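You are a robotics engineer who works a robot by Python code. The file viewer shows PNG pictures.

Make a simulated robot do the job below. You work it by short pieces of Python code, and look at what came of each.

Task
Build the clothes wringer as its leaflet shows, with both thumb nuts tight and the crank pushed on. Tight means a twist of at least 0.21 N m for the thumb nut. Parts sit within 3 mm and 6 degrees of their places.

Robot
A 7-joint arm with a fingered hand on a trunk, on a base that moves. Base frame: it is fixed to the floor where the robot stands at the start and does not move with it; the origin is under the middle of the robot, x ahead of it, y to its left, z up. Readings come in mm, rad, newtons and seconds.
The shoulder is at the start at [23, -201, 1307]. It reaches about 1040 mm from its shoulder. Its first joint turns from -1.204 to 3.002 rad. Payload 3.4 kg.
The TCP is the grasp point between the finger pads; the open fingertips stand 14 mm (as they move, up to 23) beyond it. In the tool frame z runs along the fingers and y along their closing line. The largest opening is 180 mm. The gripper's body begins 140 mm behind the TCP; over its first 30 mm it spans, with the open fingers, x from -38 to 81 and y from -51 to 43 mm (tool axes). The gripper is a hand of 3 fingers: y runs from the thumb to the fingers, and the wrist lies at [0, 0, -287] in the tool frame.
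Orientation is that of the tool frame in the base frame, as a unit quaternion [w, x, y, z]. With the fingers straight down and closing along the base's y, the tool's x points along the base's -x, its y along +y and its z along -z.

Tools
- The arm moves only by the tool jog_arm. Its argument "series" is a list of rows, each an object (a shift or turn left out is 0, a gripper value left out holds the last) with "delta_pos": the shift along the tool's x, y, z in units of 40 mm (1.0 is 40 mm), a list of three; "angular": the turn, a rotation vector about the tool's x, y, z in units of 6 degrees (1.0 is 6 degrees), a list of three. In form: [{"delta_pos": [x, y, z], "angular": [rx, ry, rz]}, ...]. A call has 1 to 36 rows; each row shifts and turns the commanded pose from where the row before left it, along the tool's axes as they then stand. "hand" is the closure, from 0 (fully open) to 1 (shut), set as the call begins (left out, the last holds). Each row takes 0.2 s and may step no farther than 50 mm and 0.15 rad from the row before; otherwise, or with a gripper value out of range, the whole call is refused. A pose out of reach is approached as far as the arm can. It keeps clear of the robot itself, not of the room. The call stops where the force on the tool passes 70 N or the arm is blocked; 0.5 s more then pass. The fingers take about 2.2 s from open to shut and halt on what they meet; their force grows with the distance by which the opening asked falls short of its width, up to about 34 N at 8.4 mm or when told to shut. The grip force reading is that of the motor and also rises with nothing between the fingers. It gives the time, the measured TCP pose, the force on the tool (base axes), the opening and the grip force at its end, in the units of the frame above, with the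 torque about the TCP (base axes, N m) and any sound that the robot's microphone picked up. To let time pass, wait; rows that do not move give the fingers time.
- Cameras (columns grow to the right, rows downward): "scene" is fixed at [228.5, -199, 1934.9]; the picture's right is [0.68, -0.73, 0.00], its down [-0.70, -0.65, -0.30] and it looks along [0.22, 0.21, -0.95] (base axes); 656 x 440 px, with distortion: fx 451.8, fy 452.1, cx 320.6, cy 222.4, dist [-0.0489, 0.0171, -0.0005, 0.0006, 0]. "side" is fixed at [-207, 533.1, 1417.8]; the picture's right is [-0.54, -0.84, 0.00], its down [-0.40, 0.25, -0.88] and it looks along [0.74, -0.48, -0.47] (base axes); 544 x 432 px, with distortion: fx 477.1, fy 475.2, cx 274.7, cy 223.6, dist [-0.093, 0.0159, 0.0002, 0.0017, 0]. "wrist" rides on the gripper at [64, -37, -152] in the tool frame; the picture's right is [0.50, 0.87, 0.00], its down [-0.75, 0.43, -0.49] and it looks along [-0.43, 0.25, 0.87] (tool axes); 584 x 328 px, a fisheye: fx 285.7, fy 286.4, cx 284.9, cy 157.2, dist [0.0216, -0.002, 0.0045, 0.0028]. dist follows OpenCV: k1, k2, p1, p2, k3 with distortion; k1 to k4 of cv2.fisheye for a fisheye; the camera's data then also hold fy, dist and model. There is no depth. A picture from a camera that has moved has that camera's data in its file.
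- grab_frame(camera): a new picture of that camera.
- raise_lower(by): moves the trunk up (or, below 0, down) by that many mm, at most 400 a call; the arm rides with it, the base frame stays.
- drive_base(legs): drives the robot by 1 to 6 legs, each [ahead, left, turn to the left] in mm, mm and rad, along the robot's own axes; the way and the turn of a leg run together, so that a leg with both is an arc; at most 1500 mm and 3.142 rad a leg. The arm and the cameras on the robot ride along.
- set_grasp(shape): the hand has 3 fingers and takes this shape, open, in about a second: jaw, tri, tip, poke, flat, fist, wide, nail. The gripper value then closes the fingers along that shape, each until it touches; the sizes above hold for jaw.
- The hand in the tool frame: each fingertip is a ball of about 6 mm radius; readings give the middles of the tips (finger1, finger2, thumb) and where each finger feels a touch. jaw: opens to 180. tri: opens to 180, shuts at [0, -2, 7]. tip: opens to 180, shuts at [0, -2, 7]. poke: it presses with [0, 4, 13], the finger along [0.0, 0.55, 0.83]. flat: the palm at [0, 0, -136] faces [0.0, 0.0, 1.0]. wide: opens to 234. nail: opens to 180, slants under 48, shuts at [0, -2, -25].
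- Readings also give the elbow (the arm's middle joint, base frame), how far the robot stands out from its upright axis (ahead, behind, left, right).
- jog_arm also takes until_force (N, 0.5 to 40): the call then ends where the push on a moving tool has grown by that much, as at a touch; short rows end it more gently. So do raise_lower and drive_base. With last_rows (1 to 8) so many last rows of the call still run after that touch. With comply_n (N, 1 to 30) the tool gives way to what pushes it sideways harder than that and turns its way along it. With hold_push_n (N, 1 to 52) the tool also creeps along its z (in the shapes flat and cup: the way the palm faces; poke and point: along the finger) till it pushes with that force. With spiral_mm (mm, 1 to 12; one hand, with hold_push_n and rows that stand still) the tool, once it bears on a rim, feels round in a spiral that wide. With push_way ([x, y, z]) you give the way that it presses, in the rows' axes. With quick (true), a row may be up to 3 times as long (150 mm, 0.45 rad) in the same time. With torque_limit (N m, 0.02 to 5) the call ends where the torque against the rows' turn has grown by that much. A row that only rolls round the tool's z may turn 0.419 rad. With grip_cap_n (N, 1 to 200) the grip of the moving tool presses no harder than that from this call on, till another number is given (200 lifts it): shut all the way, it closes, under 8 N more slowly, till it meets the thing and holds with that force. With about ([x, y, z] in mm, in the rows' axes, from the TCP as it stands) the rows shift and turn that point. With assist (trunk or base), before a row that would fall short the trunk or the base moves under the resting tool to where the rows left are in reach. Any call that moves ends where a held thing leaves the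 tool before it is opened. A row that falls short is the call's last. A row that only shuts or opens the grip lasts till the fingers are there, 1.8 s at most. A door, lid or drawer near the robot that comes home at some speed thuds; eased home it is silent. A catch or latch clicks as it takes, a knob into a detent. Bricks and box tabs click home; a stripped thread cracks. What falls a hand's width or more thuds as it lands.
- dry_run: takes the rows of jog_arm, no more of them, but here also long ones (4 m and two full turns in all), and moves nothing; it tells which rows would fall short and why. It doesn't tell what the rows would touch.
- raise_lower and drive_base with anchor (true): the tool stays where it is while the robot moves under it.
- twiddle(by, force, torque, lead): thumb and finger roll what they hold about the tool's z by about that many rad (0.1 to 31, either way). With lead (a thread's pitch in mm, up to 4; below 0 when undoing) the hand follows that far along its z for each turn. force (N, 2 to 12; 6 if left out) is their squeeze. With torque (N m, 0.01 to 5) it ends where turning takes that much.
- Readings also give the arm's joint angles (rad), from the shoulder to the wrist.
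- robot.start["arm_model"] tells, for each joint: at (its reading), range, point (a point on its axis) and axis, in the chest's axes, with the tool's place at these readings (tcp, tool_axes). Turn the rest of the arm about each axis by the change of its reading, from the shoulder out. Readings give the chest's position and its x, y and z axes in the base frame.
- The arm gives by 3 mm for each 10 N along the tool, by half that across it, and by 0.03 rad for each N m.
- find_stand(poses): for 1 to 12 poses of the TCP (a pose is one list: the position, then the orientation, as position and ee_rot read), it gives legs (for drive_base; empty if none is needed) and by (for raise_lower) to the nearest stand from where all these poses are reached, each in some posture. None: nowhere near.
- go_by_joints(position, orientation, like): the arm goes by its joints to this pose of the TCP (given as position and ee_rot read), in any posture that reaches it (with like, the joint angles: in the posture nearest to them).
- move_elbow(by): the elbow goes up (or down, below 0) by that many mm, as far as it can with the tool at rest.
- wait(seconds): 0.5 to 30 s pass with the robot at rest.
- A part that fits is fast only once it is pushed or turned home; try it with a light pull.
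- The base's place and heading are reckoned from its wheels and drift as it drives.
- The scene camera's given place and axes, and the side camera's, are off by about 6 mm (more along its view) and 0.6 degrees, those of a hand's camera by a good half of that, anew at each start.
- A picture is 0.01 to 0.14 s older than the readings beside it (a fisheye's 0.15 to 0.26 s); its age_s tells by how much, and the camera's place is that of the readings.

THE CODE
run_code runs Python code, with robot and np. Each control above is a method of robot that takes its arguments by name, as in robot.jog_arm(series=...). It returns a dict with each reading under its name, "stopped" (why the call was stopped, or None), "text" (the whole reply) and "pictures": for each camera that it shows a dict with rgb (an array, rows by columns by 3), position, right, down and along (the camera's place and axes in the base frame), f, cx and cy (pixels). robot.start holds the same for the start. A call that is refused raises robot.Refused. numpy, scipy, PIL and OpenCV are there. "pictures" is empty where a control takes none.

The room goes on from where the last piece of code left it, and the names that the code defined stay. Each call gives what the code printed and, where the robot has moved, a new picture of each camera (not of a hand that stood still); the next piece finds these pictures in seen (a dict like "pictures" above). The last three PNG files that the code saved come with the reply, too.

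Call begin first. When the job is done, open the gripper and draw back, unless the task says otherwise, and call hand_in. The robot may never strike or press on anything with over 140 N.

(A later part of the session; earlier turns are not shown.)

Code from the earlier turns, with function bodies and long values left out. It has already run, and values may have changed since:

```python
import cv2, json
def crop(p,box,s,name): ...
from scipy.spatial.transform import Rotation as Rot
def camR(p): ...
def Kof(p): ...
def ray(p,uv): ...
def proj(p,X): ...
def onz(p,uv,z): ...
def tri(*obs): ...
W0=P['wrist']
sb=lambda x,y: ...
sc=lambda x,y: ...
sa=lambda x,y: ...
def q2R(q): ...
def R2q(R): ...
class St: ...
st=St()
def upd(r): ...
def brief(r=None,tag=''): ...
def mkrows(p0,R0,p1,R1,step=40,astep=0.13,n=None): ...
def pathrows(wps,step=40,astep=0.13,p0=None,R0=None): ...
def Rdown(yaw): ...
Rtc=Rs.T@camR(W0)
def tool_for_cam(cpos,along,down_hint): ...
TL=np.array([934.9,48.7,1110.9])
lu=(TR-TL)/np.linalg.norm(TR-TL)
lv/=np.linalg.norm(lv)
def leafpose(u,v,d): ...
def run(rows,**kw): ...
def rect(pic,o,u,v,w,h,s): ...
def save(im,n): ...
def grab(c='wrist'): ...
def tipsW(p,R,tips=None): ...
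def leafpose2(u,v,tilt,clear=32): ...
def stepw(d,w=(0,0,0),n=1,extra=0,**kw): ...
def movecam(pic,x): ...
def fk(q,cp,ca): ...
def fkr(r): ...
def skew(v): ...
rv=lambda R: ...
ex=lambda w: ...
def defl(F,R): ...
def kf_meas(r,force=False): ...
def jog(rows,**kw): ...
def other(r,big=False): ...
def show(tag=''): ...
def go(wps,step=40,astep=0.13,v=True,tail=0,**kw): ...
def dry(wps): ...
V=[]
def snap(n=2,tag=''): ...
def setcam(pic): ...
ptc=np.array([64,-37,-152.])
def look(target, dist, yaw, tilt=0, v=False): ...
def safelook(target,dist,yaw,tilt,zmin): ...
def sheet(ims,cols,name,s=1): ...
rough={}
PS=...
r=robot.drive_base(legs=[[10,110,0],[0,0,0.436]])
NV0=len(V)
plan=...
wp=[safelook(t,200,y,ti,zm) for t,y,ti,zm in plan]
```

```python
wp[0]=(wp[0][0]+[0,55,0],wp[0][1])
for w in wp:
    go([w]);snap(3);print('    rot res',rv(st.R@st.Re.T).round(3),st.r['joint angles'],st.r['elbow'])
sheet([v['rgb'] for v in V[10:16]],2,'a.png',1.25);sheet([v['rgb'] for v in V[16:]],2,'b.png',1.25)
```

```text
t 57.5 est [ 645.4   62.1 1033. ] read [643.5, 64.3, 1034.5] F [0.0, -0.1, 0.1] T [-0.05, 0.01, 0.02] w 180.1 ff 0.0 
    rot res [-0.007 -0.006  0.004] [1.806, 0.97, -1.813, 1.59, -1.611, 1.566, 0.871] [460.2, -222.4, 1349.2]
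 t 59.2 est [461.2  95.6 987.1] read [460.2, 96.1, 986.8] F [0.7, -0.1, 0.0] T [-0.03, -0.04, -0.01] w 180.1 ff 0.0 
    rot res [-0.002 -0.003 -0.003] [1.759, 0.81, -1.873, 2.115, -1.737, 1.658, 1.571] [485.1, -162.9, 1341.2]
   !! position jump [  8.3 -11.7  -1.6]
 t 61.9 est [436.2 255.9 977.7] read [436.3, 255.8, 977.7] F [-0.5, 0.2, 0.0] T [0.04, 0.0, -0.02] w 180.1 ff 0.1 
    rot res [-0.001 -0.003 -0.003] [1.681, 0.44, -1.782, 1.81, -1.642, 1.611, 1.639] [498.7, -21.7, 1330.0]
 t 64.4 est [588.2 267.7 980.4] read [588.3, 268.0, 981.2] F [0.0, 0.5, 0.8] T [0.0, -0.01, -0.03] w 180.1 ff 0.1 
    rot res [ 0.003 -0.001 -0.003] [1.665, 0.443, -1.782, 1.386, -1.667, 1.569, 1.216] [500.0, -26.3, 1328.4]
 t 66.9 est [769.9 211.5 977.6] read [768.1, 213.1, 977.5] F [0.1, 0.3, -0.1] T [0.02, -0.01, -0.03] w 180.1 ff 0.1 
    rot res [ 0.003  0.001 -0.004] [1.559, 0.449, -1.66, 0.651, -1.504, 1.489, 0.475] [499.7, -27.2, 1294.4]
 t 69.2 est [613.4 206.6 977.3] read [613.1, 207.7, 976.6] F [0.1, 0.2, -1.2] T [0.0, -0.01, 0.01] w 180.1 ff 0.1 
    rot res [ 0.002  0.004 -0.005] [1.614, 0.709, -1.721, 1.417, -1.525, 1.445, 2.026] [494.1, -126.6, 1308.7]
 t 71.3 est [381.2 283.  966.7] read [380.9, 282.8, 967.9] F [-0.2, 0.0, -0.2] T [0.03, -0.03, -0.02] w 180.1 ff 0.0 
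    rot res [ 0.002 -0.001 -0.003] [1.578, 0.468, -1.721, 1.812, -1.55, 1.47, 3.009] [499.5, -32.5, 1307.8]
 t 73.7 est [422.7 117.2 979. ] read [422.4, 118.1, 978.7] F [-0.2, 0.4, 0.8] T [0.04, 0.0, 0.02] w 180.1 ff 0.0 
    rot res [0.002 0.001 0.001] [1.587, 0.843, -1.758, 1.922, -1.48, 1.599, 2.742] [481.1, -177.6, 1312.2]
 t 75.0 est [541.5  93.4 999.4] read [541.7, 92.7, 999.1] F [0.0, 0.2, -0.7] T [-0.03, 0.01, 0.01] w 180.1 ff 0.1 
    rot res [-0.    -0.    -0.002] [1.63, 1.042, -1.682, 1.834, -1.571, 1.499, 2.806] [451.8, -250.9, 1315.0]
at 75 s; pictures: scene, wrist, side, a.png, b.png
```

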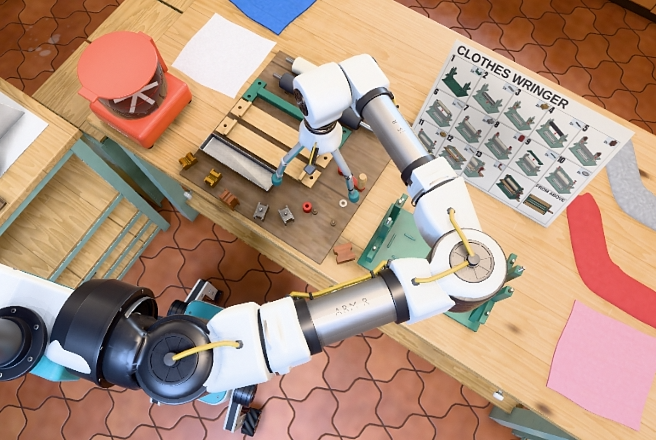

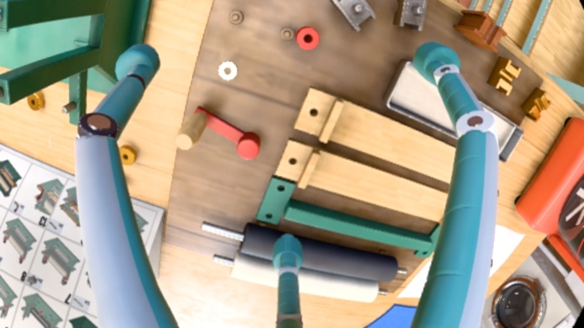

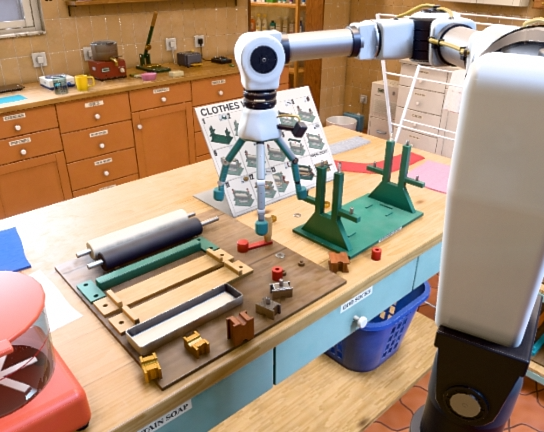

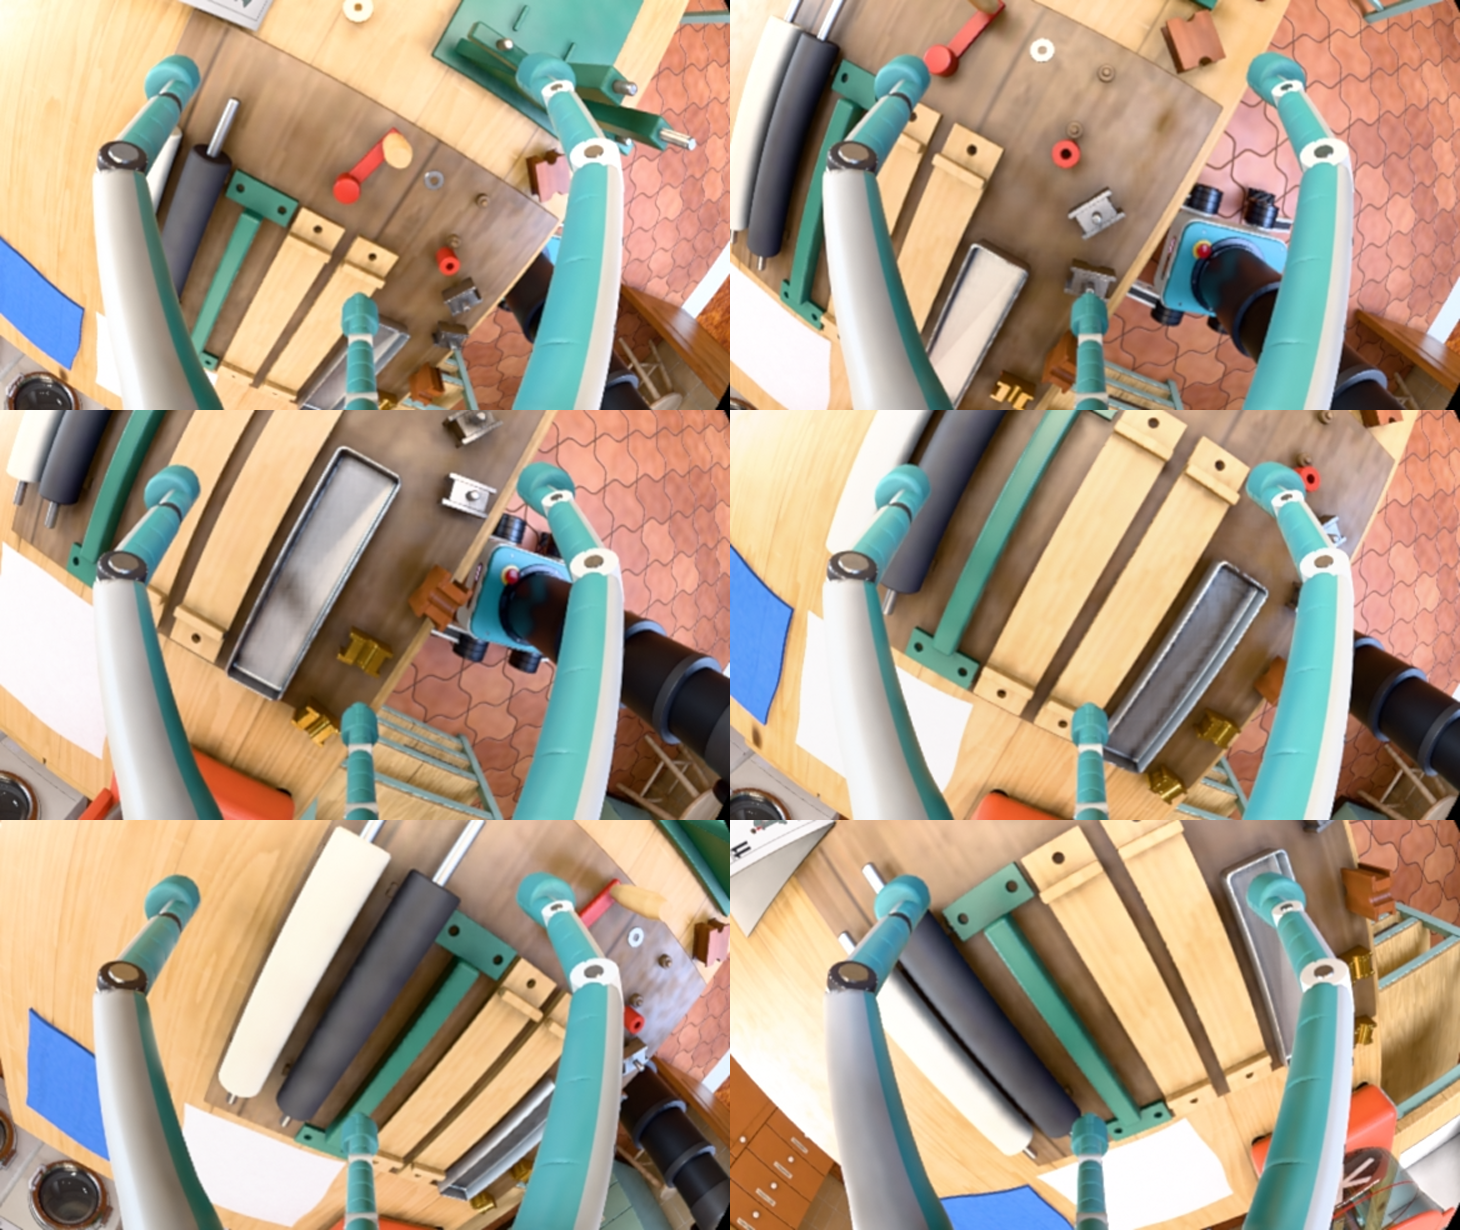

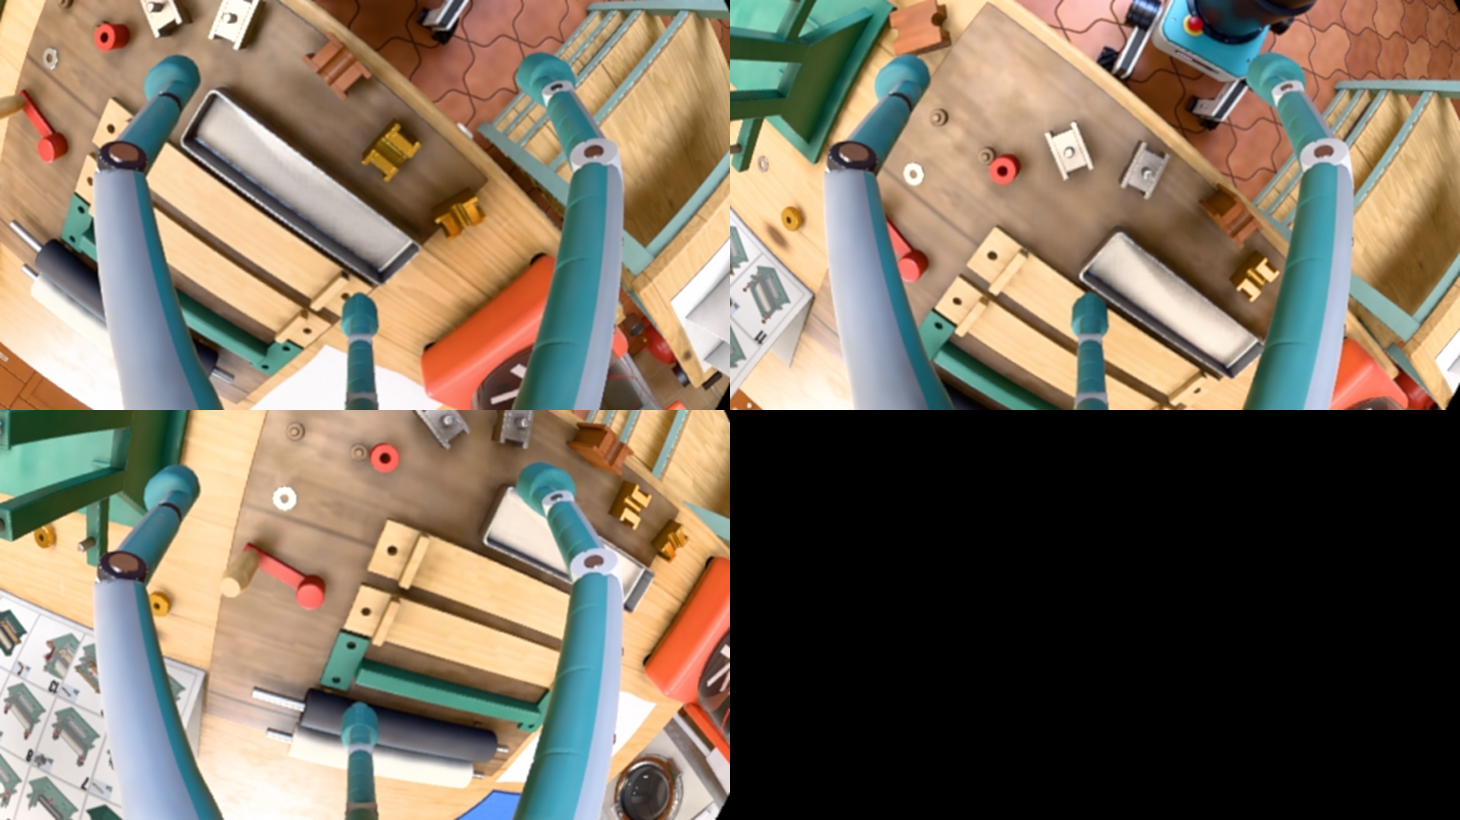

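```python
FM=np.full((328,584),255,np.uint8)
cv2.fillPoly(FM,[np.array([(112,50),(140,36),(166,55),(160,85),(126,135),(135,200),(160,280),(190,328),(88,328),(70,200),(70,120),(108,85)])],0)
cv2.fillPoly(FM,[np.array([(408,50),(435,35),(466,52),(470,80),(503,115),(504,220),(488,328),(400,328),(430,270),(452,180),(450,130),(425,90),(408,75)])],0)
cv2.fillPoly(FM,[np.array([(266,240),(287,226),(310,240),(310,328),(268,328)])],0)
FM[:3]=0;FM[-3:]=0;FM[:,:25]=0;FM[:,-25:]=0
def planemap(pic,o,u,v,w,h,s):
    a,b=np.meshgrid(np.arange(int(w*s))/s,np.arange(int(h*s))/s)
    X=np.array(o,float)+a[...,None]*np.array(u,float)+b[...,None]*np.array(v,float)
    m=proj(pic,X).astype(np.float32)
    g=cv2.cvtColor(pic['rgb'],cv2.COLOR_RGB2GRAY).astype(np.float32)
    n=np.cross(u,v);d=X-pic['position'];L=np.linalg.norm(d,axis=2);c=np.abs(d@n)/L
    ok=(cv2.remap(FM,m[...,0],m[...,1],cv2.INTER_NEAREST)>0)&(c>0.6)&(d@pic['along']>0)
    return cv2.remap(g,m[...,0],m[...,1],cv2.INTER_CUBIC),ok
def tracks(ids,o,u,v,w,h,s,hw=11,sr=10,thr=0.88,q=0.003):
    o,u,v=[np.array(a,float) for a in(o,u,v)]
    M={i:planemap(V[i],o,u,v,w,h,s) for i in ids}
    OK={i:cv2.erode(M[i][1].astype(np.uint8),np.ones((2*hw+5,2*hw+5),np.uint8),borderValue=0) for i in ids}
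    out=[];used=np.ones(OK[ids[0]].shape,np.uint8)
    for i in ids:
        g=cv2.GaussianBlur(M[i][0],(0,0),1.2)
        c=cv2.goodFeaturesToTrack(g,250,q,10,mask=OK[i]*used,blockSize=9)
        if c is None: continue
        for x,y in c.reshape(-1,2).astype(int):
            if min(x,y)<hw+sr+1 or x>=g.shape[1]-hw-sr-1 or y>=g.shape[0]-hw-sr-1: continue
            t=M[i][0][y-hw:y+hw+1,x-hw:x+hw+1];ob=[(i,x,y)]
            for j in ids:
                if j==i or not OK[j][y,x]: continue
                cc=cv2.matchTemplate(M[j][0][y-hw-sr:y+hw+sr+1,x-hw-sr:x+hw+sr+1],t,cv2.TM_CCOEFF_NORMED)
                _,mx,_,(a,b)=cv2.minMaxLoc(cc)
                if mx<thr or a in(0,2*sr) or b in(0,2*sr): continue
                gx=(cc[b,a+1]-cc[b,a-1])/2;gy=(cc[b+1,a]-cc[b-1,a])/2
                Hm=np.array([[cc[b,a+1]+cc[b,a-1]-2*mx,(cc[b+1,a+1]+cc[b-1,a-1]-cc[b+1,a-1]-cc[b-1,a+1])/4],[0,cc[b+1,a]+cc[b-1,a]-2*mx]]);Hm[1,0]=Hm[0,1]
                ev=np.linalg.eigvalsh(-Hm)
                if ev[0]<0.012: continue
                dd=-np.linalg.solve(Hm,[gx,gy])
                if abs(dd).max()>1: continue
                ob.append((j,x+a-sr+dd[0],y+b-sr+dd[1]))
            if len(ob)>=3:
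                cv2.circle(used,(int(x),int(y)),8,0,-1)
                out.append((o+u*x/s+v*y/s,[(j,proj(V[j],o+u*a/s+v*b/s)) for j,a,b in ob]))
    return out
import time;t0=time.time()
ids=list(range(len(V)))
TT=tracks(ids,[250,-700,846],[1,0,0],[0,1,0],700,1300,1.0,sr=12)
TF=tracks(ids,[-400,-1200,0],[1,0,0],[0,1,0],900,2100,0.25,sr=8)
TLf=tracks(ids,TL,lu,lv,425,305,0.9,sr=10)
print(len(TT),len(TF),len(TLf),time.time()-t0)
for nm,TR_ in(('t',TT),('f',TF),('l',TLf)): print(nm,np.bincount([j for X,ob in TR_ for j,_ in ob],minlength=len(V)))
```

```text
195 96 71 7.452269077301025
t [54 65 81 20 34 60 59 54 53 18  6 19 18 28 15 30 27 57 51]
f [19 18 11 21 39 40  4 38 20 26 13 47 49 12  0  0  8  5  0]
l [54  9 34 37  6 29 16  0 17  0  0  0  0  0  0  0  0  0 15]
at 75 s; pictures: none, as the robot has not moved
```

```python
from scipy.sparse import lil_matrix
Rtc0=Rtc.copy();ptc0=ptc.copy()
def fishproj(c,pic=W0):
    r=np.hypot(c[:,0],c[:,1]); th=np.arctan2(r,c[:,2]); k=pic['dist']
    s=th*(1+k[0]*th**2+k[1]*th**4+k[2]*th**6+k[3]*th**8)/np.maximum(r,1e-9)
    return np.c_[pic['f']*c[:,0]*s+pic['cx'],pic['fy']*c[:,1]*s+pic['cy']]
def BA(TRK,nv,sp=0.6,sr=0.002,it=12,spx=0.35):
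    oi=np.array([k for k,(X,ob) in enumerate(TRK) for j,_ in ob]);oj=np.array([j for X,ob in TRK for j,_ in ob]);uv=np.array([u for X,ob in TRK for j,u in ob])
    X=np.array([X for X,ob in TRK]);c=np.zeros(9+6*nv)
    PE=np.array([V[i]['pe'] for i in range(nv)]);RE=np.array([V[i]['Re'] for i in range(nv)])
    def poses(c):
        d=c[9:].reshape(nv,6);p=PE+d[:,:3];R=Rot.from_rotvec(d[:,3:]).as_matrix()@RE
        Rz=ex([0,0,c[8]]);o=np.array([550,-200,0])
        p[:NV0]=(p[:NV0]-o)@Rz.T+o+[c[6],c[7],0];R[:NV0]=Rz@R[:NV0]
        return p,R
    def res(c,X):
        p,R=poses(c);Rm=Rtc0@ex(c[3:6]);pm=ptc0+c[:3]
        cp=p+R@pm;cR=R@Rm
        return (fishproj(np.einsum('ni,nij->nj',X[oi]-cp[oj],cR[oj]))-uv)/spx
    sig=np.r_[[4]*3,[.007]*3,20,20,.03,([sp]*3+[sr]*3)*nv]
    if 'SIG' in globals():
        for i,(a,b) in SIG.items(): sig[9+6*i:15+6*i]=[a]*3+[b]*3
    import scipy.sparse as sps, scipy.sparse.linalg as spl
    n=len(oi)
    for k in range(it):
        r=res(c,X);e=np.linalg.norm(r,axis=1);w=1/np.sqrt(1+(e/(8 if k<2 else 2))**2)
        Jc=np.zeros((2*n,len(c)))
        for a in range(9):
            d=np.zeros(len(c));d[a]=sig[a]*1e-3;Jc[:,a]=((res(c+d,X)-r)/d[a]).ravel()
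        for a in range(6):
            d=np.zeros(len(c));h=1e-3 if a<3 else 1e-6;d[9+a::6]=h;g=(res(c+d,X)-r)/h
            Jc[np.arange(2*n),np.repeat(9+6*oj+a,2)]=g.ravel()
        Jx=sps.lil_matrix((2*n,X.size))
        for a in range(3):
            d=np.zeros(3);d[a]=1e-3;Jx[np.arange(2*n),np.repeat(3*oi+a,2)]=((res(c,X+d)-r)/1e-3).ravel()
        W=sps.diags(np.repeat(w,2));J=W@sps.hstack([sps.csr_matrix(Jc),Jx.tocsr()])
        Pm=np.r_[1/sig**2,np.full(X.size,1e-4)]
        A=(J.T@J+sps.diags(Pm)).toarray();b=-J.T@(W@r.ravel())-np.r_[c/sig**2,np.zeros(X.size)]
        dx=np.linalg.solve(A,b);c=c+dx[:len(c)];X=X+dx[len(c):].reshape(-1,3)
    C=np.linalg.inv(A)[:9,:9]
    e=np.linalg.norm(res(c,X),axis=1)*spx
    print('median px',np.median(e),'mount',c[:3],c[3:6]*1000,'+-',np.sqrt(np.diag(C))[:3],np.sqrt(np.diag(C))[3:6]*1000,'stand',c[6:9])
    return c,X,poses(c)
SIG={10:(1.5,.005),11:(1,.003),12:(1,.003)}
c,Xb,(pb,Rb)=BA(TT+TF+TLf,len(V))
print(np.c_[c[9:].reshape(-1,6)[:,:3],c[9:].reshape(-1,6)[:,3:]*1000].round(1))
z=Xb[:len(TT),2];print(np.histogram(z,np.arange(830,870,1.5)));print(np.percentile(Xb[len(TT):len(TT)+len(TF),2],[25,50,75]))
```

```text
median px 0.14140489081237745 mount [ 1.173 -1.954 -2.171] [ 2.278 -2.726 13.261] +- [0.356 0.329 1.15 ] [0.643 0.779 1.285] stand [-2.068 -0.392 -0.004]
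[[  1.4   1.9   0.8  -0.1  -6.1   4.3]
 [  1.6   1.6  -1.3   4.6  -6.8   4. ]
 [  1.1  -2.2   2.3  -8.6   2.6   6.6]
 [  0.6  -0.7  -0.4   4.3   3.5   4.6]
 [ -1.   -0.5  -0.1   4.8   3.2 -16.9]
 [ -1.2  -1.6   0.8  -1.7   0.   -5.6]
 [ -0.9  -2.9   0.5 -12.3   5.5   5.7]
 [ -1.   -0.2   0.1  -2.7   3.4  -8.6]
 [ -0.8   0.9   0.3   0.9   3.1  -2.2]
 [  0.3   3.7   0.    9.3  -4.5   3.2]
 [  2.2   0.9   0.2   0.6  -5.8  -0.4]
 [  3.8 -11.4  -2.6   9.8  -2.8  -6.8]
 [ -2.1   2.6   0.3   0.2  -2.2  -3.5]
 [ -0.3   0.4   0.7   1.5   0.4  -3.7]
 [ -0.8   0.6  -0.6   3.   -1.   -3.6]
 [  1.7   0.9  -0.6  -1.   -5.    8.5]
 [  2.6   1.9   1.1   1.2  -4.2   5.2]
 [ -0.9   0.8  -1.3   2.1   0.8  -2.7]
 [ -3.3  -1.5  -1.5  -3.5   8.1   4.5]]
(array([ 0,  2,  0,  7,  4,  6,  7,  4,  6, 10, 27, 28, 16,  1, 12, 30, 12,  4,  2,  1,  1,  3,  1,  4,  2,  0]), array([830. , 831.5, 833. , 834.5, 836. , 837.5, 839. , 840.5, 842. , 843.5, 845. , 846.5, 848. , 849.5, 851. , 852.5, 854. , 855.5, 857. , 858.5,
       860. , 861.5, 863. , 864.5, 866. , 867.5, 869. ]))
[-10.545  -7.87   -4.443]
at 75 s; pictures: none, as the robot has not moved
```

```python
go([([540,160,1000],Rdown(20))])
a=grab();r=robot.wait(seconds=0.5);b=grab();print(r['position'],r['clock']);r=robot.wait(seconds=1);c_=grab();print(r['position'],r['clock'])
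def shift(a,b):
    ga=cv2.cvtColor(a['rgb'],cv2.COLOR_RGB2GRAY);gb=cv2.cvtColor(b['rgb'],cv2.COLOR_RGB2GRAY)
    p=cv2.goodFeaturesToTrack(ga,200,0.01,5,mask=cv2.erode(FM,np.ones((21,21),np.uint8)))
    q,s,e=cv2.calcOpticalFlowPyrLK(ga,gb,p,None);return np.median((q-p).reshape(-1,2),axis=0)
print(shift(a,b),shift(b,c_),a['age_s'],b['age_s'],c_['age_s'],a['position'],b['position'],c_['position'])
print(np.abs(b['rgb'].astype(int)-grab()['rgb']).mean(), np.abs(c_['rgb'].astype(int)-grab()['rgb']).mean())
```

```text
 t 77.0 est [ 540.2  160.1 1000. ] read [540.8, 160.2, 1000.1] F [-0.2, -0.2, -0.2] T [-0.02, 0.0, -0.02] w 180.1 ff 0.0 
[540.8, 160.3, 1000.3] 77.5
[540.8, 160.3, 1000.2] 78.5
[-0.187 -0.596] [-0.054  0.002] 0.225 0.235 0.233 [ 492.2  101.6 1151.4] [ 492.2  101.7 1151.5] [ 492.2  101.7 1151.5]
12.060288242009133 20.432103728143446
at 79 s; pictures: scene, wrist, side
```

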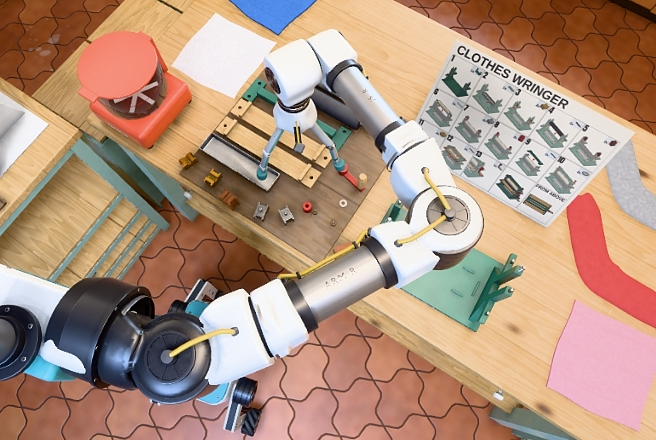

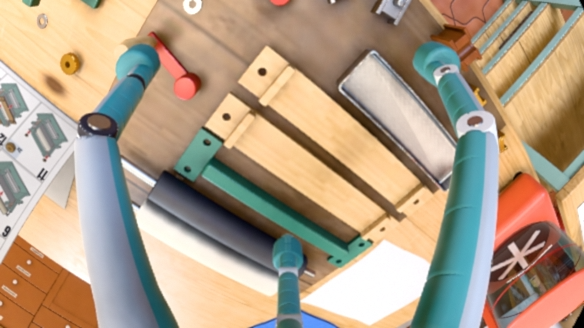

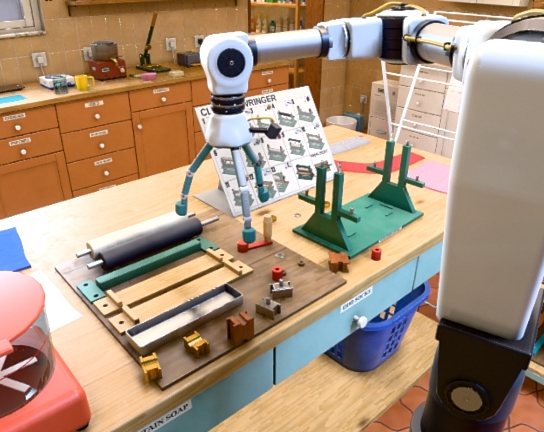

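```python
Vold=V;V=[];NV0=0;SIG={}
_snap=snap
def snap(n=3,tag='',wait=0.6):
    if wait:
        r=upd(robot.wait(seconds=wait));kf_meas(r)
    return _snap(n,tag)
plan=[([620,140,860],0,29.5,980),([450,150,860],20,15,940),([430,320,860],25,25,940),([640,280,860],40,29.5,960),([720,270,860],100,29.5,960),([560,300,860],100,15,940),([420,300,860],110,22,940),([440,120,860],100,10,940),([560,130,860],180,20,960),([600,130,860],230,29.5,960)]
wpa=[safelook(t,200,y,ti,zm) for t,y,ti,zm in plan]
plan=[([560,-110,900],220,29.5),([600,-240,880],180,20),([560,-380,900],180,29.5),([560,-380,900],250,29.5),([560,-380,950],120,10),([560,-380,900],60,20),([560,-380,900],0,29.5),([560,-240,880],0,5),([680,-240,880],0,29.5),([560,-110,900],0,29.5),([600,-110,900],90,29.5),([560,-110,950],150,10)]
wpb=[safelook(t,260,y,ti,1080) for t,y,ti in plan]
for w in wpa+wpb: print(w[0].round(0),tipsW(*w).round(0).tolist())
print(dry(wpa));
for w in wpa:
    go([w]);snap(3);print('    rot res',rv(st.R@st.Re.T).round(3),st.r['joint angles'])
print(dry([(st.pe+[0,0,140],None)]+wpb))
```

```text
[ 541.   94. 1000.] [[458.0, 142.0, 993.0], [624.0, 142.0, 993.0], [542.0, -1.0, 992.0]]
[423. 117. 979.] [[328.0, 133.0, 985.0], [481.0, 187.0, 949.0], [455.0, 27.0, 984.0]]
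[396. 270. 965.] [[300.0, 278.0, 962.0], [450.0, 348.0, 951.0], [436.0, 183.0, 962.0]]
[614. 206. 978.] [[519.0, 189.0, 971.0], [646.0, 296.0, 971.0], [675.0, 133.0, 971.0]]
[771. 210. 978.] [[739.0, 120.0, 971.0], [709.0, 283.0, 971.0], [865.0, 227.0, 971.0]]
[588. 268. 979.] [[556.0, 177.0, 985.0], [529.0, 337.0, 949.0], [682.0, 284.0, 984.0]]
[463. 265. 969.] [[447.0, 170.0, 968.0], [390.0, 325.0, 949.0], [552.0, 297.0, 968.0]]
[462.  95. 987.] [[429.0, 5.0, 997.0], [405.0, 162.0, 949.0], [555.0, 112.0, 997.0]]
[612. 161. 994.] [[695.0, 113.0, 995.0], [531.0, 113.0, 972.0], [612.0, 256.0, 995.0]]
[613. 208. 978.] [[703.0, 241.0, 971.0], [597.0, 113.0, 971.0], [540.0, 269.0, 971.0]]
[ 601.    6. 1096.] [[696.0, 23.0, 1089.0], [569.0, -84.0, 1089.0], [540.0, 79.0, 1089.0]]
[ 683. -191. 1113.] [[766.0, -239.0, 1114.0], [602.0, -238.0, 1090.0], [683.0, -96.0, 1113.0]]
[ 666. -318. 1096.] [[749.0, -365.0, 1089.0], [583.0, -366.0, 1089.0], [666.0, -223.0, 1089.0]]
[ 538. -259. 1096.] [[611.0, -197.0, 1089.0], [555.0, -353.0, 1089.0], [448.0, -226.0, 1089.0]]
[ 597. -400. 1127.] [[597.0, -496.0, 1136.0], [520.0, -357.0, 1088.0], [679.0, -353.0, 1136.0]]
[ 561. -469. 1114.] [[478.0, -518.0, 1115.0], [560.0, -375.0, 1091.0], [643.0, -517.0, 1114.0]]
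[ 454. -442. 1096.] [[371.0, -395.0, 1089.0], [537.0, -394.0, 1089.0], [454.0, -537.0, 1089.0]]
[ 532. -257. 1134.] [[450.0, -209.0, 1148.0], [605.0, -214.0, 1089.0], [533.0, -352.0, 1148.0]]
[ 563. -309. 1098.] [[480.0, -261.0, 1091.0], [646.0, -260.0, 1091.0], [563.0, -404.0, 1091.0]]
[ 454. -172. 1096.] [[371.0, -125.0, 1089.0], [537.0, -124.0, 1089.0], [454.0, -267.0, 1089.0]]
[ 662. -216. 1096.] [[615.0, -299.0, 1089.0], [614.0, -133.0, 1089.0], [757.0, -216.0, 1089.0]]
[ 602. -109. 1127.] [[650.0, -192.0, 1136.0], [514.0, -110.0, 1088.0], [649.0, -27.0, 1136.0]]
every row is in reach
fingertips at the last pose, as now bent (base frame): [[703.0, 240.0, 969.0], [597.0, 113.0, 969.0], [539.0, 269.0, 969.0]]
 t 79.7 est [541.1  93.9 999.1] read [540.1, 94.0, 998.0] F [-0.1, -0.5, -1.0] T [-0.01, 0.01, 0.0] w 180.1 ff 0.0 
    rot res [-0.001 -0.005  0.   ] [1.604, 1.045, -1.651, 1.84, -1.587, 1.51, 2.808]
 t 81.7 est [422.9 116.5 979.6] read [422.8, 115.8, 980.4] F [-0.5, -0.1, 0.0] T [0.01, 0.02, -0.03] w 180.1 ff 0.0 
    rot res [0.004 0.003 0.002] [1.525, 0.852, -1.686, 1.922, -1.508, 1.641, 2.735]
 t 83.8 est [395.5 270.  964.7] read [395.1, 270.5, 963.1] F [0.5, 0.3, 0.8] T [0.02, -0.03, 0.01] w 180.1 ff 0.0 
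    rot res [ 0.002  0.001 -0.003] [1.511, 0.513, -1.641, 1.815, -1.604, 1.541, 2.887]
 t 86.2 est [613.1 206.  977.7] read [611.8, 206.4, 977.8] F [0.1, -0.4, 0.4] T [0.03, 0.0, 0.0] w 180.1 ff 0.1 
    rot res [-0.001  0.001 -0.001] [1.529, 0.712, -1.607, 1.417, -1.602, 1.496, 2.025]
 t 89.2 est [771.4 210.2 977.9] read [771.8, 210.2, 978.2] F [0.7, -0.5, 0.6] T [0.02, 0.02, -0.02] w 180.1 ff 0.1 
    rot res [ 0.002 -0.001  0.   ] [1.52, 0.44, -1.58, 0.62, -1.576, 1.503, 0.449]
 t 91.6 est [588.1 267.3 978.9] read [588.4, 267.0, 978.2] F [0.0, -0.4, 0.1] T [0.0, 0.0, 0.03] w 180.1 ff 0.0 
    rot res [0.004 0.001 0.002] [1.611, 0.449, -1.721, 1.386, -1.721, 1.597, 1.21]
 t 93.5 est [463.  264.4 968.7] read [463.9, 263.3, 969.2] F [0.5, -0.2, -0.2] T [-0.01, 0.05, -0.01] w 180.1 ff 0.0 
    rot res [-0.002  0.002 -0.004] [1.571, 0.525, -1.682, 1.756, -1.695, 1.555, 1.337]
 t 95.8 est [461.8  95.6 988.1] read [462.1, 96.8, 989.0] F [0.2, -0.2, -0.9] T [-0.04, -0.01, -0.01] w 180.1 ff 0.0 
    rot res [ 0.    -0.001 -0.   ] [1.658, 0.812, -1.765, 2.108, -1.773, 1.723, 1.564]
 t 99.2 est [611.6 160.8 993.2] read [611.5, 161.0, 992.4] F [-0.1, 0.3, -0.8] T [-0.04, 0.02, 0.03] w 180.1 ff 0.1 
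    rot res [ 0.001  0.    -0.   ] [1.651, 0.908, -1.735, 1.682, -1.653, 1.33, -0.337]
 t 101.8 est [613.7 207.5 977. ] read [614.6, 207.2, 975.9] F [-1.1, -0.2, -0.7] T [-0.01, 0.02, 0.01] w 180.1 ff 0.2 
    rot res [ 0.001 -0.001 -0.004] [1.637, 0.7, -1.758, 1.417, -1.511, 1.428, -1.286]
every row is in reach
fingertips at the last pose, as now bent (base frame): [[649.0, -193.0, 1137.0], [514.0, -111.0, 1088.0], [649.0, -27.0, 1137.0]]
at 102 s; pictures: scene, wrist, side
```

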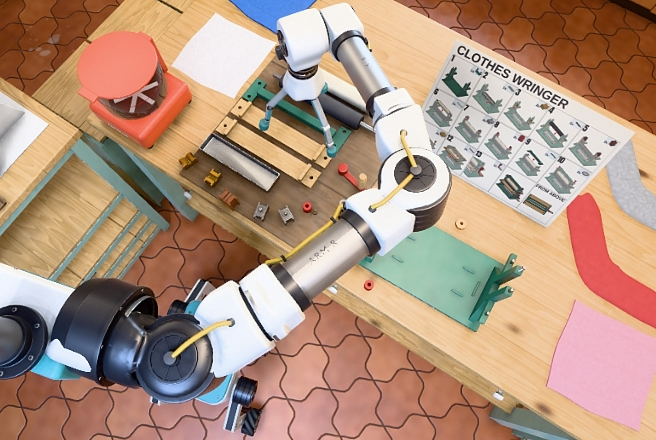

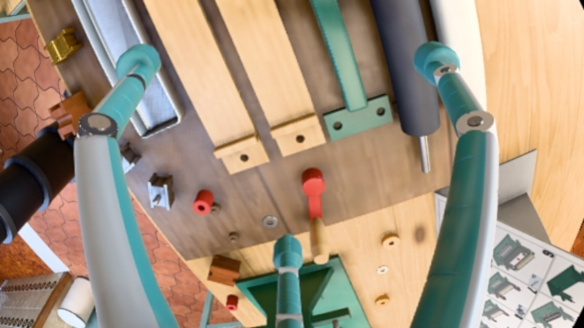

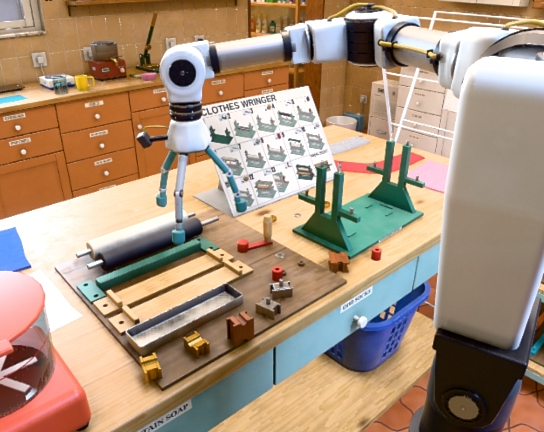

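```python
go([(st.pe+[0,0,140],None)])
for w in wpb:
    go([w]);snap(3)
ids=list(range(len(V)))
TT=tracks(ids,[250,-700,848],[1,0,0],[0,1,0],700,1300,1.0,sr=12)
TF=tracks(ids,[-400,-1200,0],[1,0,0],[0,1,0],900,2100,0.25,sr=8)
TLf=tracks(ids,TL,lu,lv,425,305,0.9,sr=10)
for nm,TR_ in(('t',TT),('f',TF),('l',TLf)): print(nm,np.bincount([j for X,ob in TR_ for j,_ in ob],minlength=len(V)))
c,Xb,(pb,Rb)=BA(TT+TF+TLf,len(V))
print(np.c_[c[9:].reshape(-1,6)[:,:3],c[9:].reshape(-1,6)[:,3:]*1000].round(1))
z=Xb[:len(TT),2];print(np.histogram(z,np.arange(830,870,1.5)));print(np.percentile(Xb[len(TT):len(TT)+len(TF),2],[25,50,75]))
```

```text
t 104.0 est [ 614.   207.3 1116.8] read [614.5, 206.7, 1116.2] F [-0.3, 0.7, 0.4] T [0.0, -0.01, 0.01] w 180.1 ff 0.0 
 t 105.7 est [ 601.1    6.1 1095.6] read [600.6, 6.4, 1094.9] F [-0.5, 0.5, 1.0] T [-0.01, 0.02, 0.0] w 180.1 ff 0.1 
 t 108.1 est [ 683.3 -192.1 1115.1] read [684.1, -193.9, 1117.6] F [-0.3, -0.4, 0.3] T [-0.01, -0.01, 0.02] w 180.1 ff 0.1 
 t 110.1 est [ 665.5 -317.4 1094.7] read [664.5, -316.7, 1092.8] F [0.2, 0.2, -0.2] T [0.0, -0.01, 0.01] w 180.1 ff 0.0 
 t 113.2 est [ 537.4 -258.3 1095.7] read [537.1, -257.6, 1095.2] F [0.4, -0.8, -0.5] T [0.02, 0.0, -0.02] w 180.1 ff 0.0 
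 t 118.0 est [ 595.7 -400.8 1126.9] read [595.2, -401.0, 1127.0] F [0.2, -0.1, 0.4] T [-0.01, 0.0, -0.01] w 180.1 ff 0.1 
 t 120.9 est [ 561.2 -468.4 1113.6] read [561.5, -467.7, 1113.6] F [1.2, 0.7, -0.9] T [0.01, -0.01, 0.02] w 180.1 ff 0.2 
 t 124.4 est [ 453.3 -442.8 1096.5] read [452.6, -443.4, 1097.1] F [0.2, 0.3, -1.0] T [0.0, -0.02, 0.01] w 180.1 ff 0.1 
 t 128.3 est [ 532.2 -256.7 1133.3] read [532.6, -256.0, 1131.9] F [-0.6, -0.2, 0.0] T [0.0, 0.02, 0.01] w 180.1 ff 0.1 
 t 130.4 est [ 562.9 -308.5 1097.4] read [562.4, -308.5, 1096.4] F [0.5, 0.1, -1.3] T [0.01, 0.04, 0.0] w 180.1 ff 0.1 
 t 133.2 est [ 454.8 -172.3 1096.1] read [456.6, -172.6, 1096.1] F [-1.3, 0.0, 0.1] T [0.0, 0.0, 0.0] w 180.1 ff 0.1 
 t 137.0 est [ 662.4 -215.4 1097.7] read [662.5, -214.8, 1099.0] F [0.5, 0.0, -0.2] T [0.02, -0.01, 0.02] w 180.1 ff 0.0 
 t 140.0 est [ 601.6 -110.6 1126.4] read [601.3, -112.1, 1126.0] F [0.8, -0.6, 0.0] T [0.01, 0.02, -0.02] w 180.1 ff 0.0 
t [ 89  91  35  64  28  61  31  87 100  66  48  61  24  14  62  33  20  76  44  83  78  91]
f [ 0  2  2  0  0 13 48 66  1  0 70 28 40 42 77 41  5 32  5  2 30 60]
l [39  0  0  0  0  0  0  0  8  0 44 13  0 72 92  9 50  9 86 86 25  0]
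median px 0.11263881493886609 mount [-0.115 -1.594 -6.642] [ 2.713 -2.04   8.161] +- [0.207 0.19  0.94 ] [0.494 0.509 0.664] stand [0. 0. 0.]
[[ 0.3  0.1 -1.3 -2.6 -1.2  1.6]
 [-0.6 -0.6 -0.2 -0.6  3.4  1.6]
 [ 0.2 -0.1 -0.6  2.5  0.7 -2.7]
 [-0.8  0.  -0.4 -1.2  0.7 -1.1]
 [ 1.2 -0.1 -0.7  1.6 -2.  -0.2]
 [-0.3 -0.  -0.6  4.4 -0.5  1. ]
 [ 0.3 -1.1  0.8  0.1  2.1 -3.1]
 [-0.   0.2  0.8  0.6  0.  -0.3]
 [ 0.1  0.2 -1.   3.1 -1.4 -1.7]
 [-0.   0.4 -0.1  1.9  2.1 -3.7]
 [-0.7  1.2 -0.4  2.  -2.7  3. ]
 [-0.4 -1.1  2.7  0.7 -2.4  1.2]
 [-0.9  1.1  0.  -2.7  1.7  4.6]
 [-0.1  0.1 -0.5  0.8  1.8  2.1]
 [-0.6 -0.5  0.8  0.1 -0.7  1.1]
 [ 0.1 -0.3  0.7  0.2  1.3 -2.1]
 [ 0.5  0.3  0.1 -0.1 -0.4 -1.2]
 [ 0.3  0.3 -1.1  2.9 -1.3 -1.7]
 [ 0.6  0.6 -0.4  2.2 -0.8  0.2]
 [ 0.8  0.2  1.4  1.9  0.5  0.7]
 [ 0.3  0.4  0.4 -0.1 -0.7  1. ]
 [-0.1 -1.3 -0.3  1.   0.7 -1.4]]
(array([ 1,  3,  0,  0,  0,  0,  1,  5, 13,  8,  6, 13,  9, 25,  7, 21, 20,  8, 26, 44,  9,  6,  4,  7,  5,  4]), array([830. , 831.5, 833. , 834.5, 836. , 837.5, 839. , 840.5, 842. , 843.5, 845. , 846.5, 848. , 849.5, 851. , 852.5, 854. , 855.5, 857. , 858.5,
       860. , 861.5, 863. , 864.5, 866. , 867.5, 869. ]))
[-6.572 -5.443 -4.448]
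at 141 s; pictures: scene, wrist, side
```

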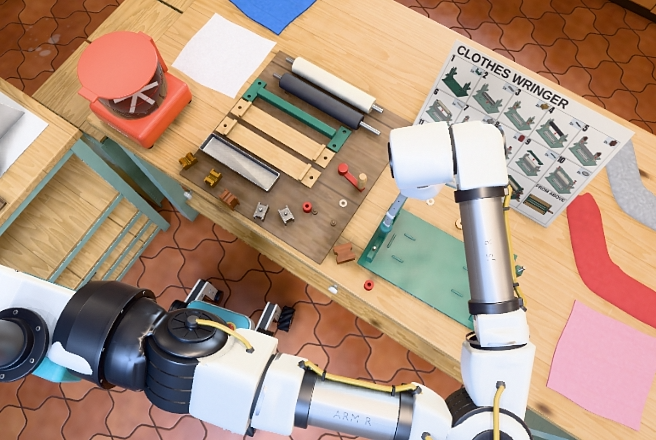

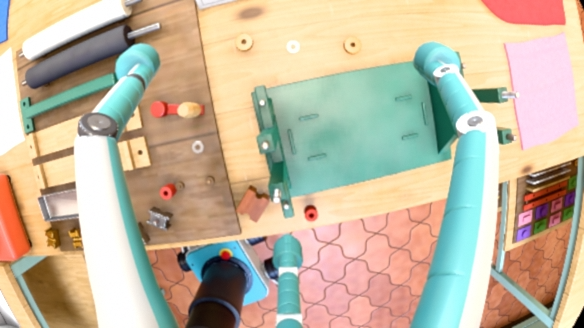

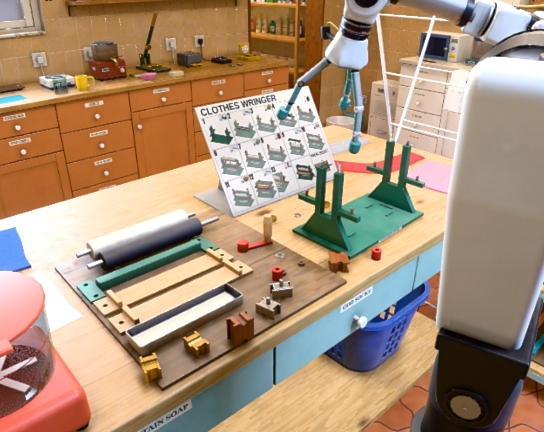

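```python
Rtc=Rtc0@ex(c[3:6]);ptc=ptc0+c[:3];print(ptc)
for i in range(len(V)):
    V[i]['pe0'],V[i]['Re0']=V[i]['pe'],V[i]['Re']
    V[i]['pe'],V[i]['Re']=pb[i],Rb[i];setcam(V[i])
def top(pic,cen,half,s=8,yaw=0,grid=10,marks=(),label=None):
    # view from above: picture right = -y (turned by yaw), up = +x
    Rz=ex([0,0,np.radians(yaw)]);u=Rz@[0,-1,0];v=Rz@[-1,0,0];cen=np.array(cen,float)
    hw,hh=(half,half) if np.isscalar(half) else half
    o=cen-u*hw-v*hh
    im=np.ascontiguousarray(rect(pic,o,u,v,2*hw,2*hh,s))
    if grid:
        for a in np.arange(-(hw//grid)*grid,hw+.1,grid):
            for b in np.arange(-(hh//grid)*grid,hh+.1,grid):
                cv2.drawMarker(im,(int(round((a+hw)*s)),int(round((b+hh)*s))),(255,0,255) if a==0 and b==0 else (0,0,255),cv2.MARKER_CROSS,9 if a==0 and b==0 else 4,1)
    if label is not None: cv2.putText(im,str(label),(3,16),0,0.55,(255,255,0),2)
    return im
def vis(pic,X):
    u=proj(pic,X);c=(np.array(X)-pic['position'])@pic['along']
    return c>0 and 5<u[0]<579 and 5<u[1]<323 and FM[int(u[1]),int(u[0])]>0
def near(pic,X,half=25,s=8,segs=None,pts=None,label=None,col=(255,0,255)):
    # a virtual pinhole view towards X, s px per mm at X
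    X=np.array(X,float);d=X-pic['position'];D=np.linalg.norm(d);d/=D
    r=np.cross(d,[0,0,1.]) if abs(d[2])<0.97 else pic['right']-d*(d@pic['right']);r/=np.linalg.norm(r);dn=np.cross(d,r)
    hw,hh=(half,half) if np.isscalar(half) else half
    im=np.ascontiguousarray(rect(pic,X-r*hw-dn*hh,r,dn,2*hw,2*hh,s))
    def pj(Y):
        Y=np.array(Y,float)-pic['position'];return np.stack([((Y@r)*D/(Y@d)+hw)*s,((Y@dn)*D/(Y@d)+hh)*s],-1)
    for sg in (segs or []):
        cv2.polylines(im,[(pj(sg)*16).round().astype(np.int32)],False,col,1,cv2.LINE_AA,4)
    for q in (pts if pts is not None else []):
        cv2.drawMarker(im,tuple(int(round(a)) for a in pj(q)),(0,0,255),cv2.MARKER_CROSS,7,1)
    if label is not None: cv2.putText(im,str(label),(3,16),0,0.55,(255,255,0),2)
    near.last=(pic,X-r*hw-dn*hh,r,dn,s)
    return im
NC={}
def multi(X,ids=None,half=25,s=7,name='a.png',cols=4,n=12,**kw):
    ids=ids if ids is not None else [i for i in range(len(V)) if vis(V[i],X)]
    ids=sorted(ids,key=lambda i:np.linalg.norm(V[i]['position']-X))[:n];ims=[];NC[name]=[]
    for i in ids: ims.append(near(V[i],X,half,s,label=i,**kw));NC[name].append(near.last)
    NC[name+'g']=(cols,ims[0].shape[1],ims[0].shape[0])
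    sheet(ims,cols,name);return ids
def click(name,x,y):
    cols,w,h=NC[name+'g'];pic,o,r,dn,s=NC[name][int(y//h)*cols+int(x//w)]
    return pic,proj(pic,o+r*(x%w)/s+dn*(y%h)/s)
def tric(name,*xy):
    X,e=tri(*[click(name,*a) for a in xy]);print(X.round(1),e.round(1));return X
print(multi([560,-103,1040],half=(45,35),s=5,name='a.png',cols=3,n=9))
print(multi([603,-372,1040],half=(45,35),s=5,name='b.png',cols=3,n=9))
```

```text
[  63.885  -38.594 -158.642]
[21, 10, 19, 11, 17, 20, 12]
[18, 14, 12, 15, 13, 17, 11, 19, 21]
at 141 s; pictures: a.png, b.png
```

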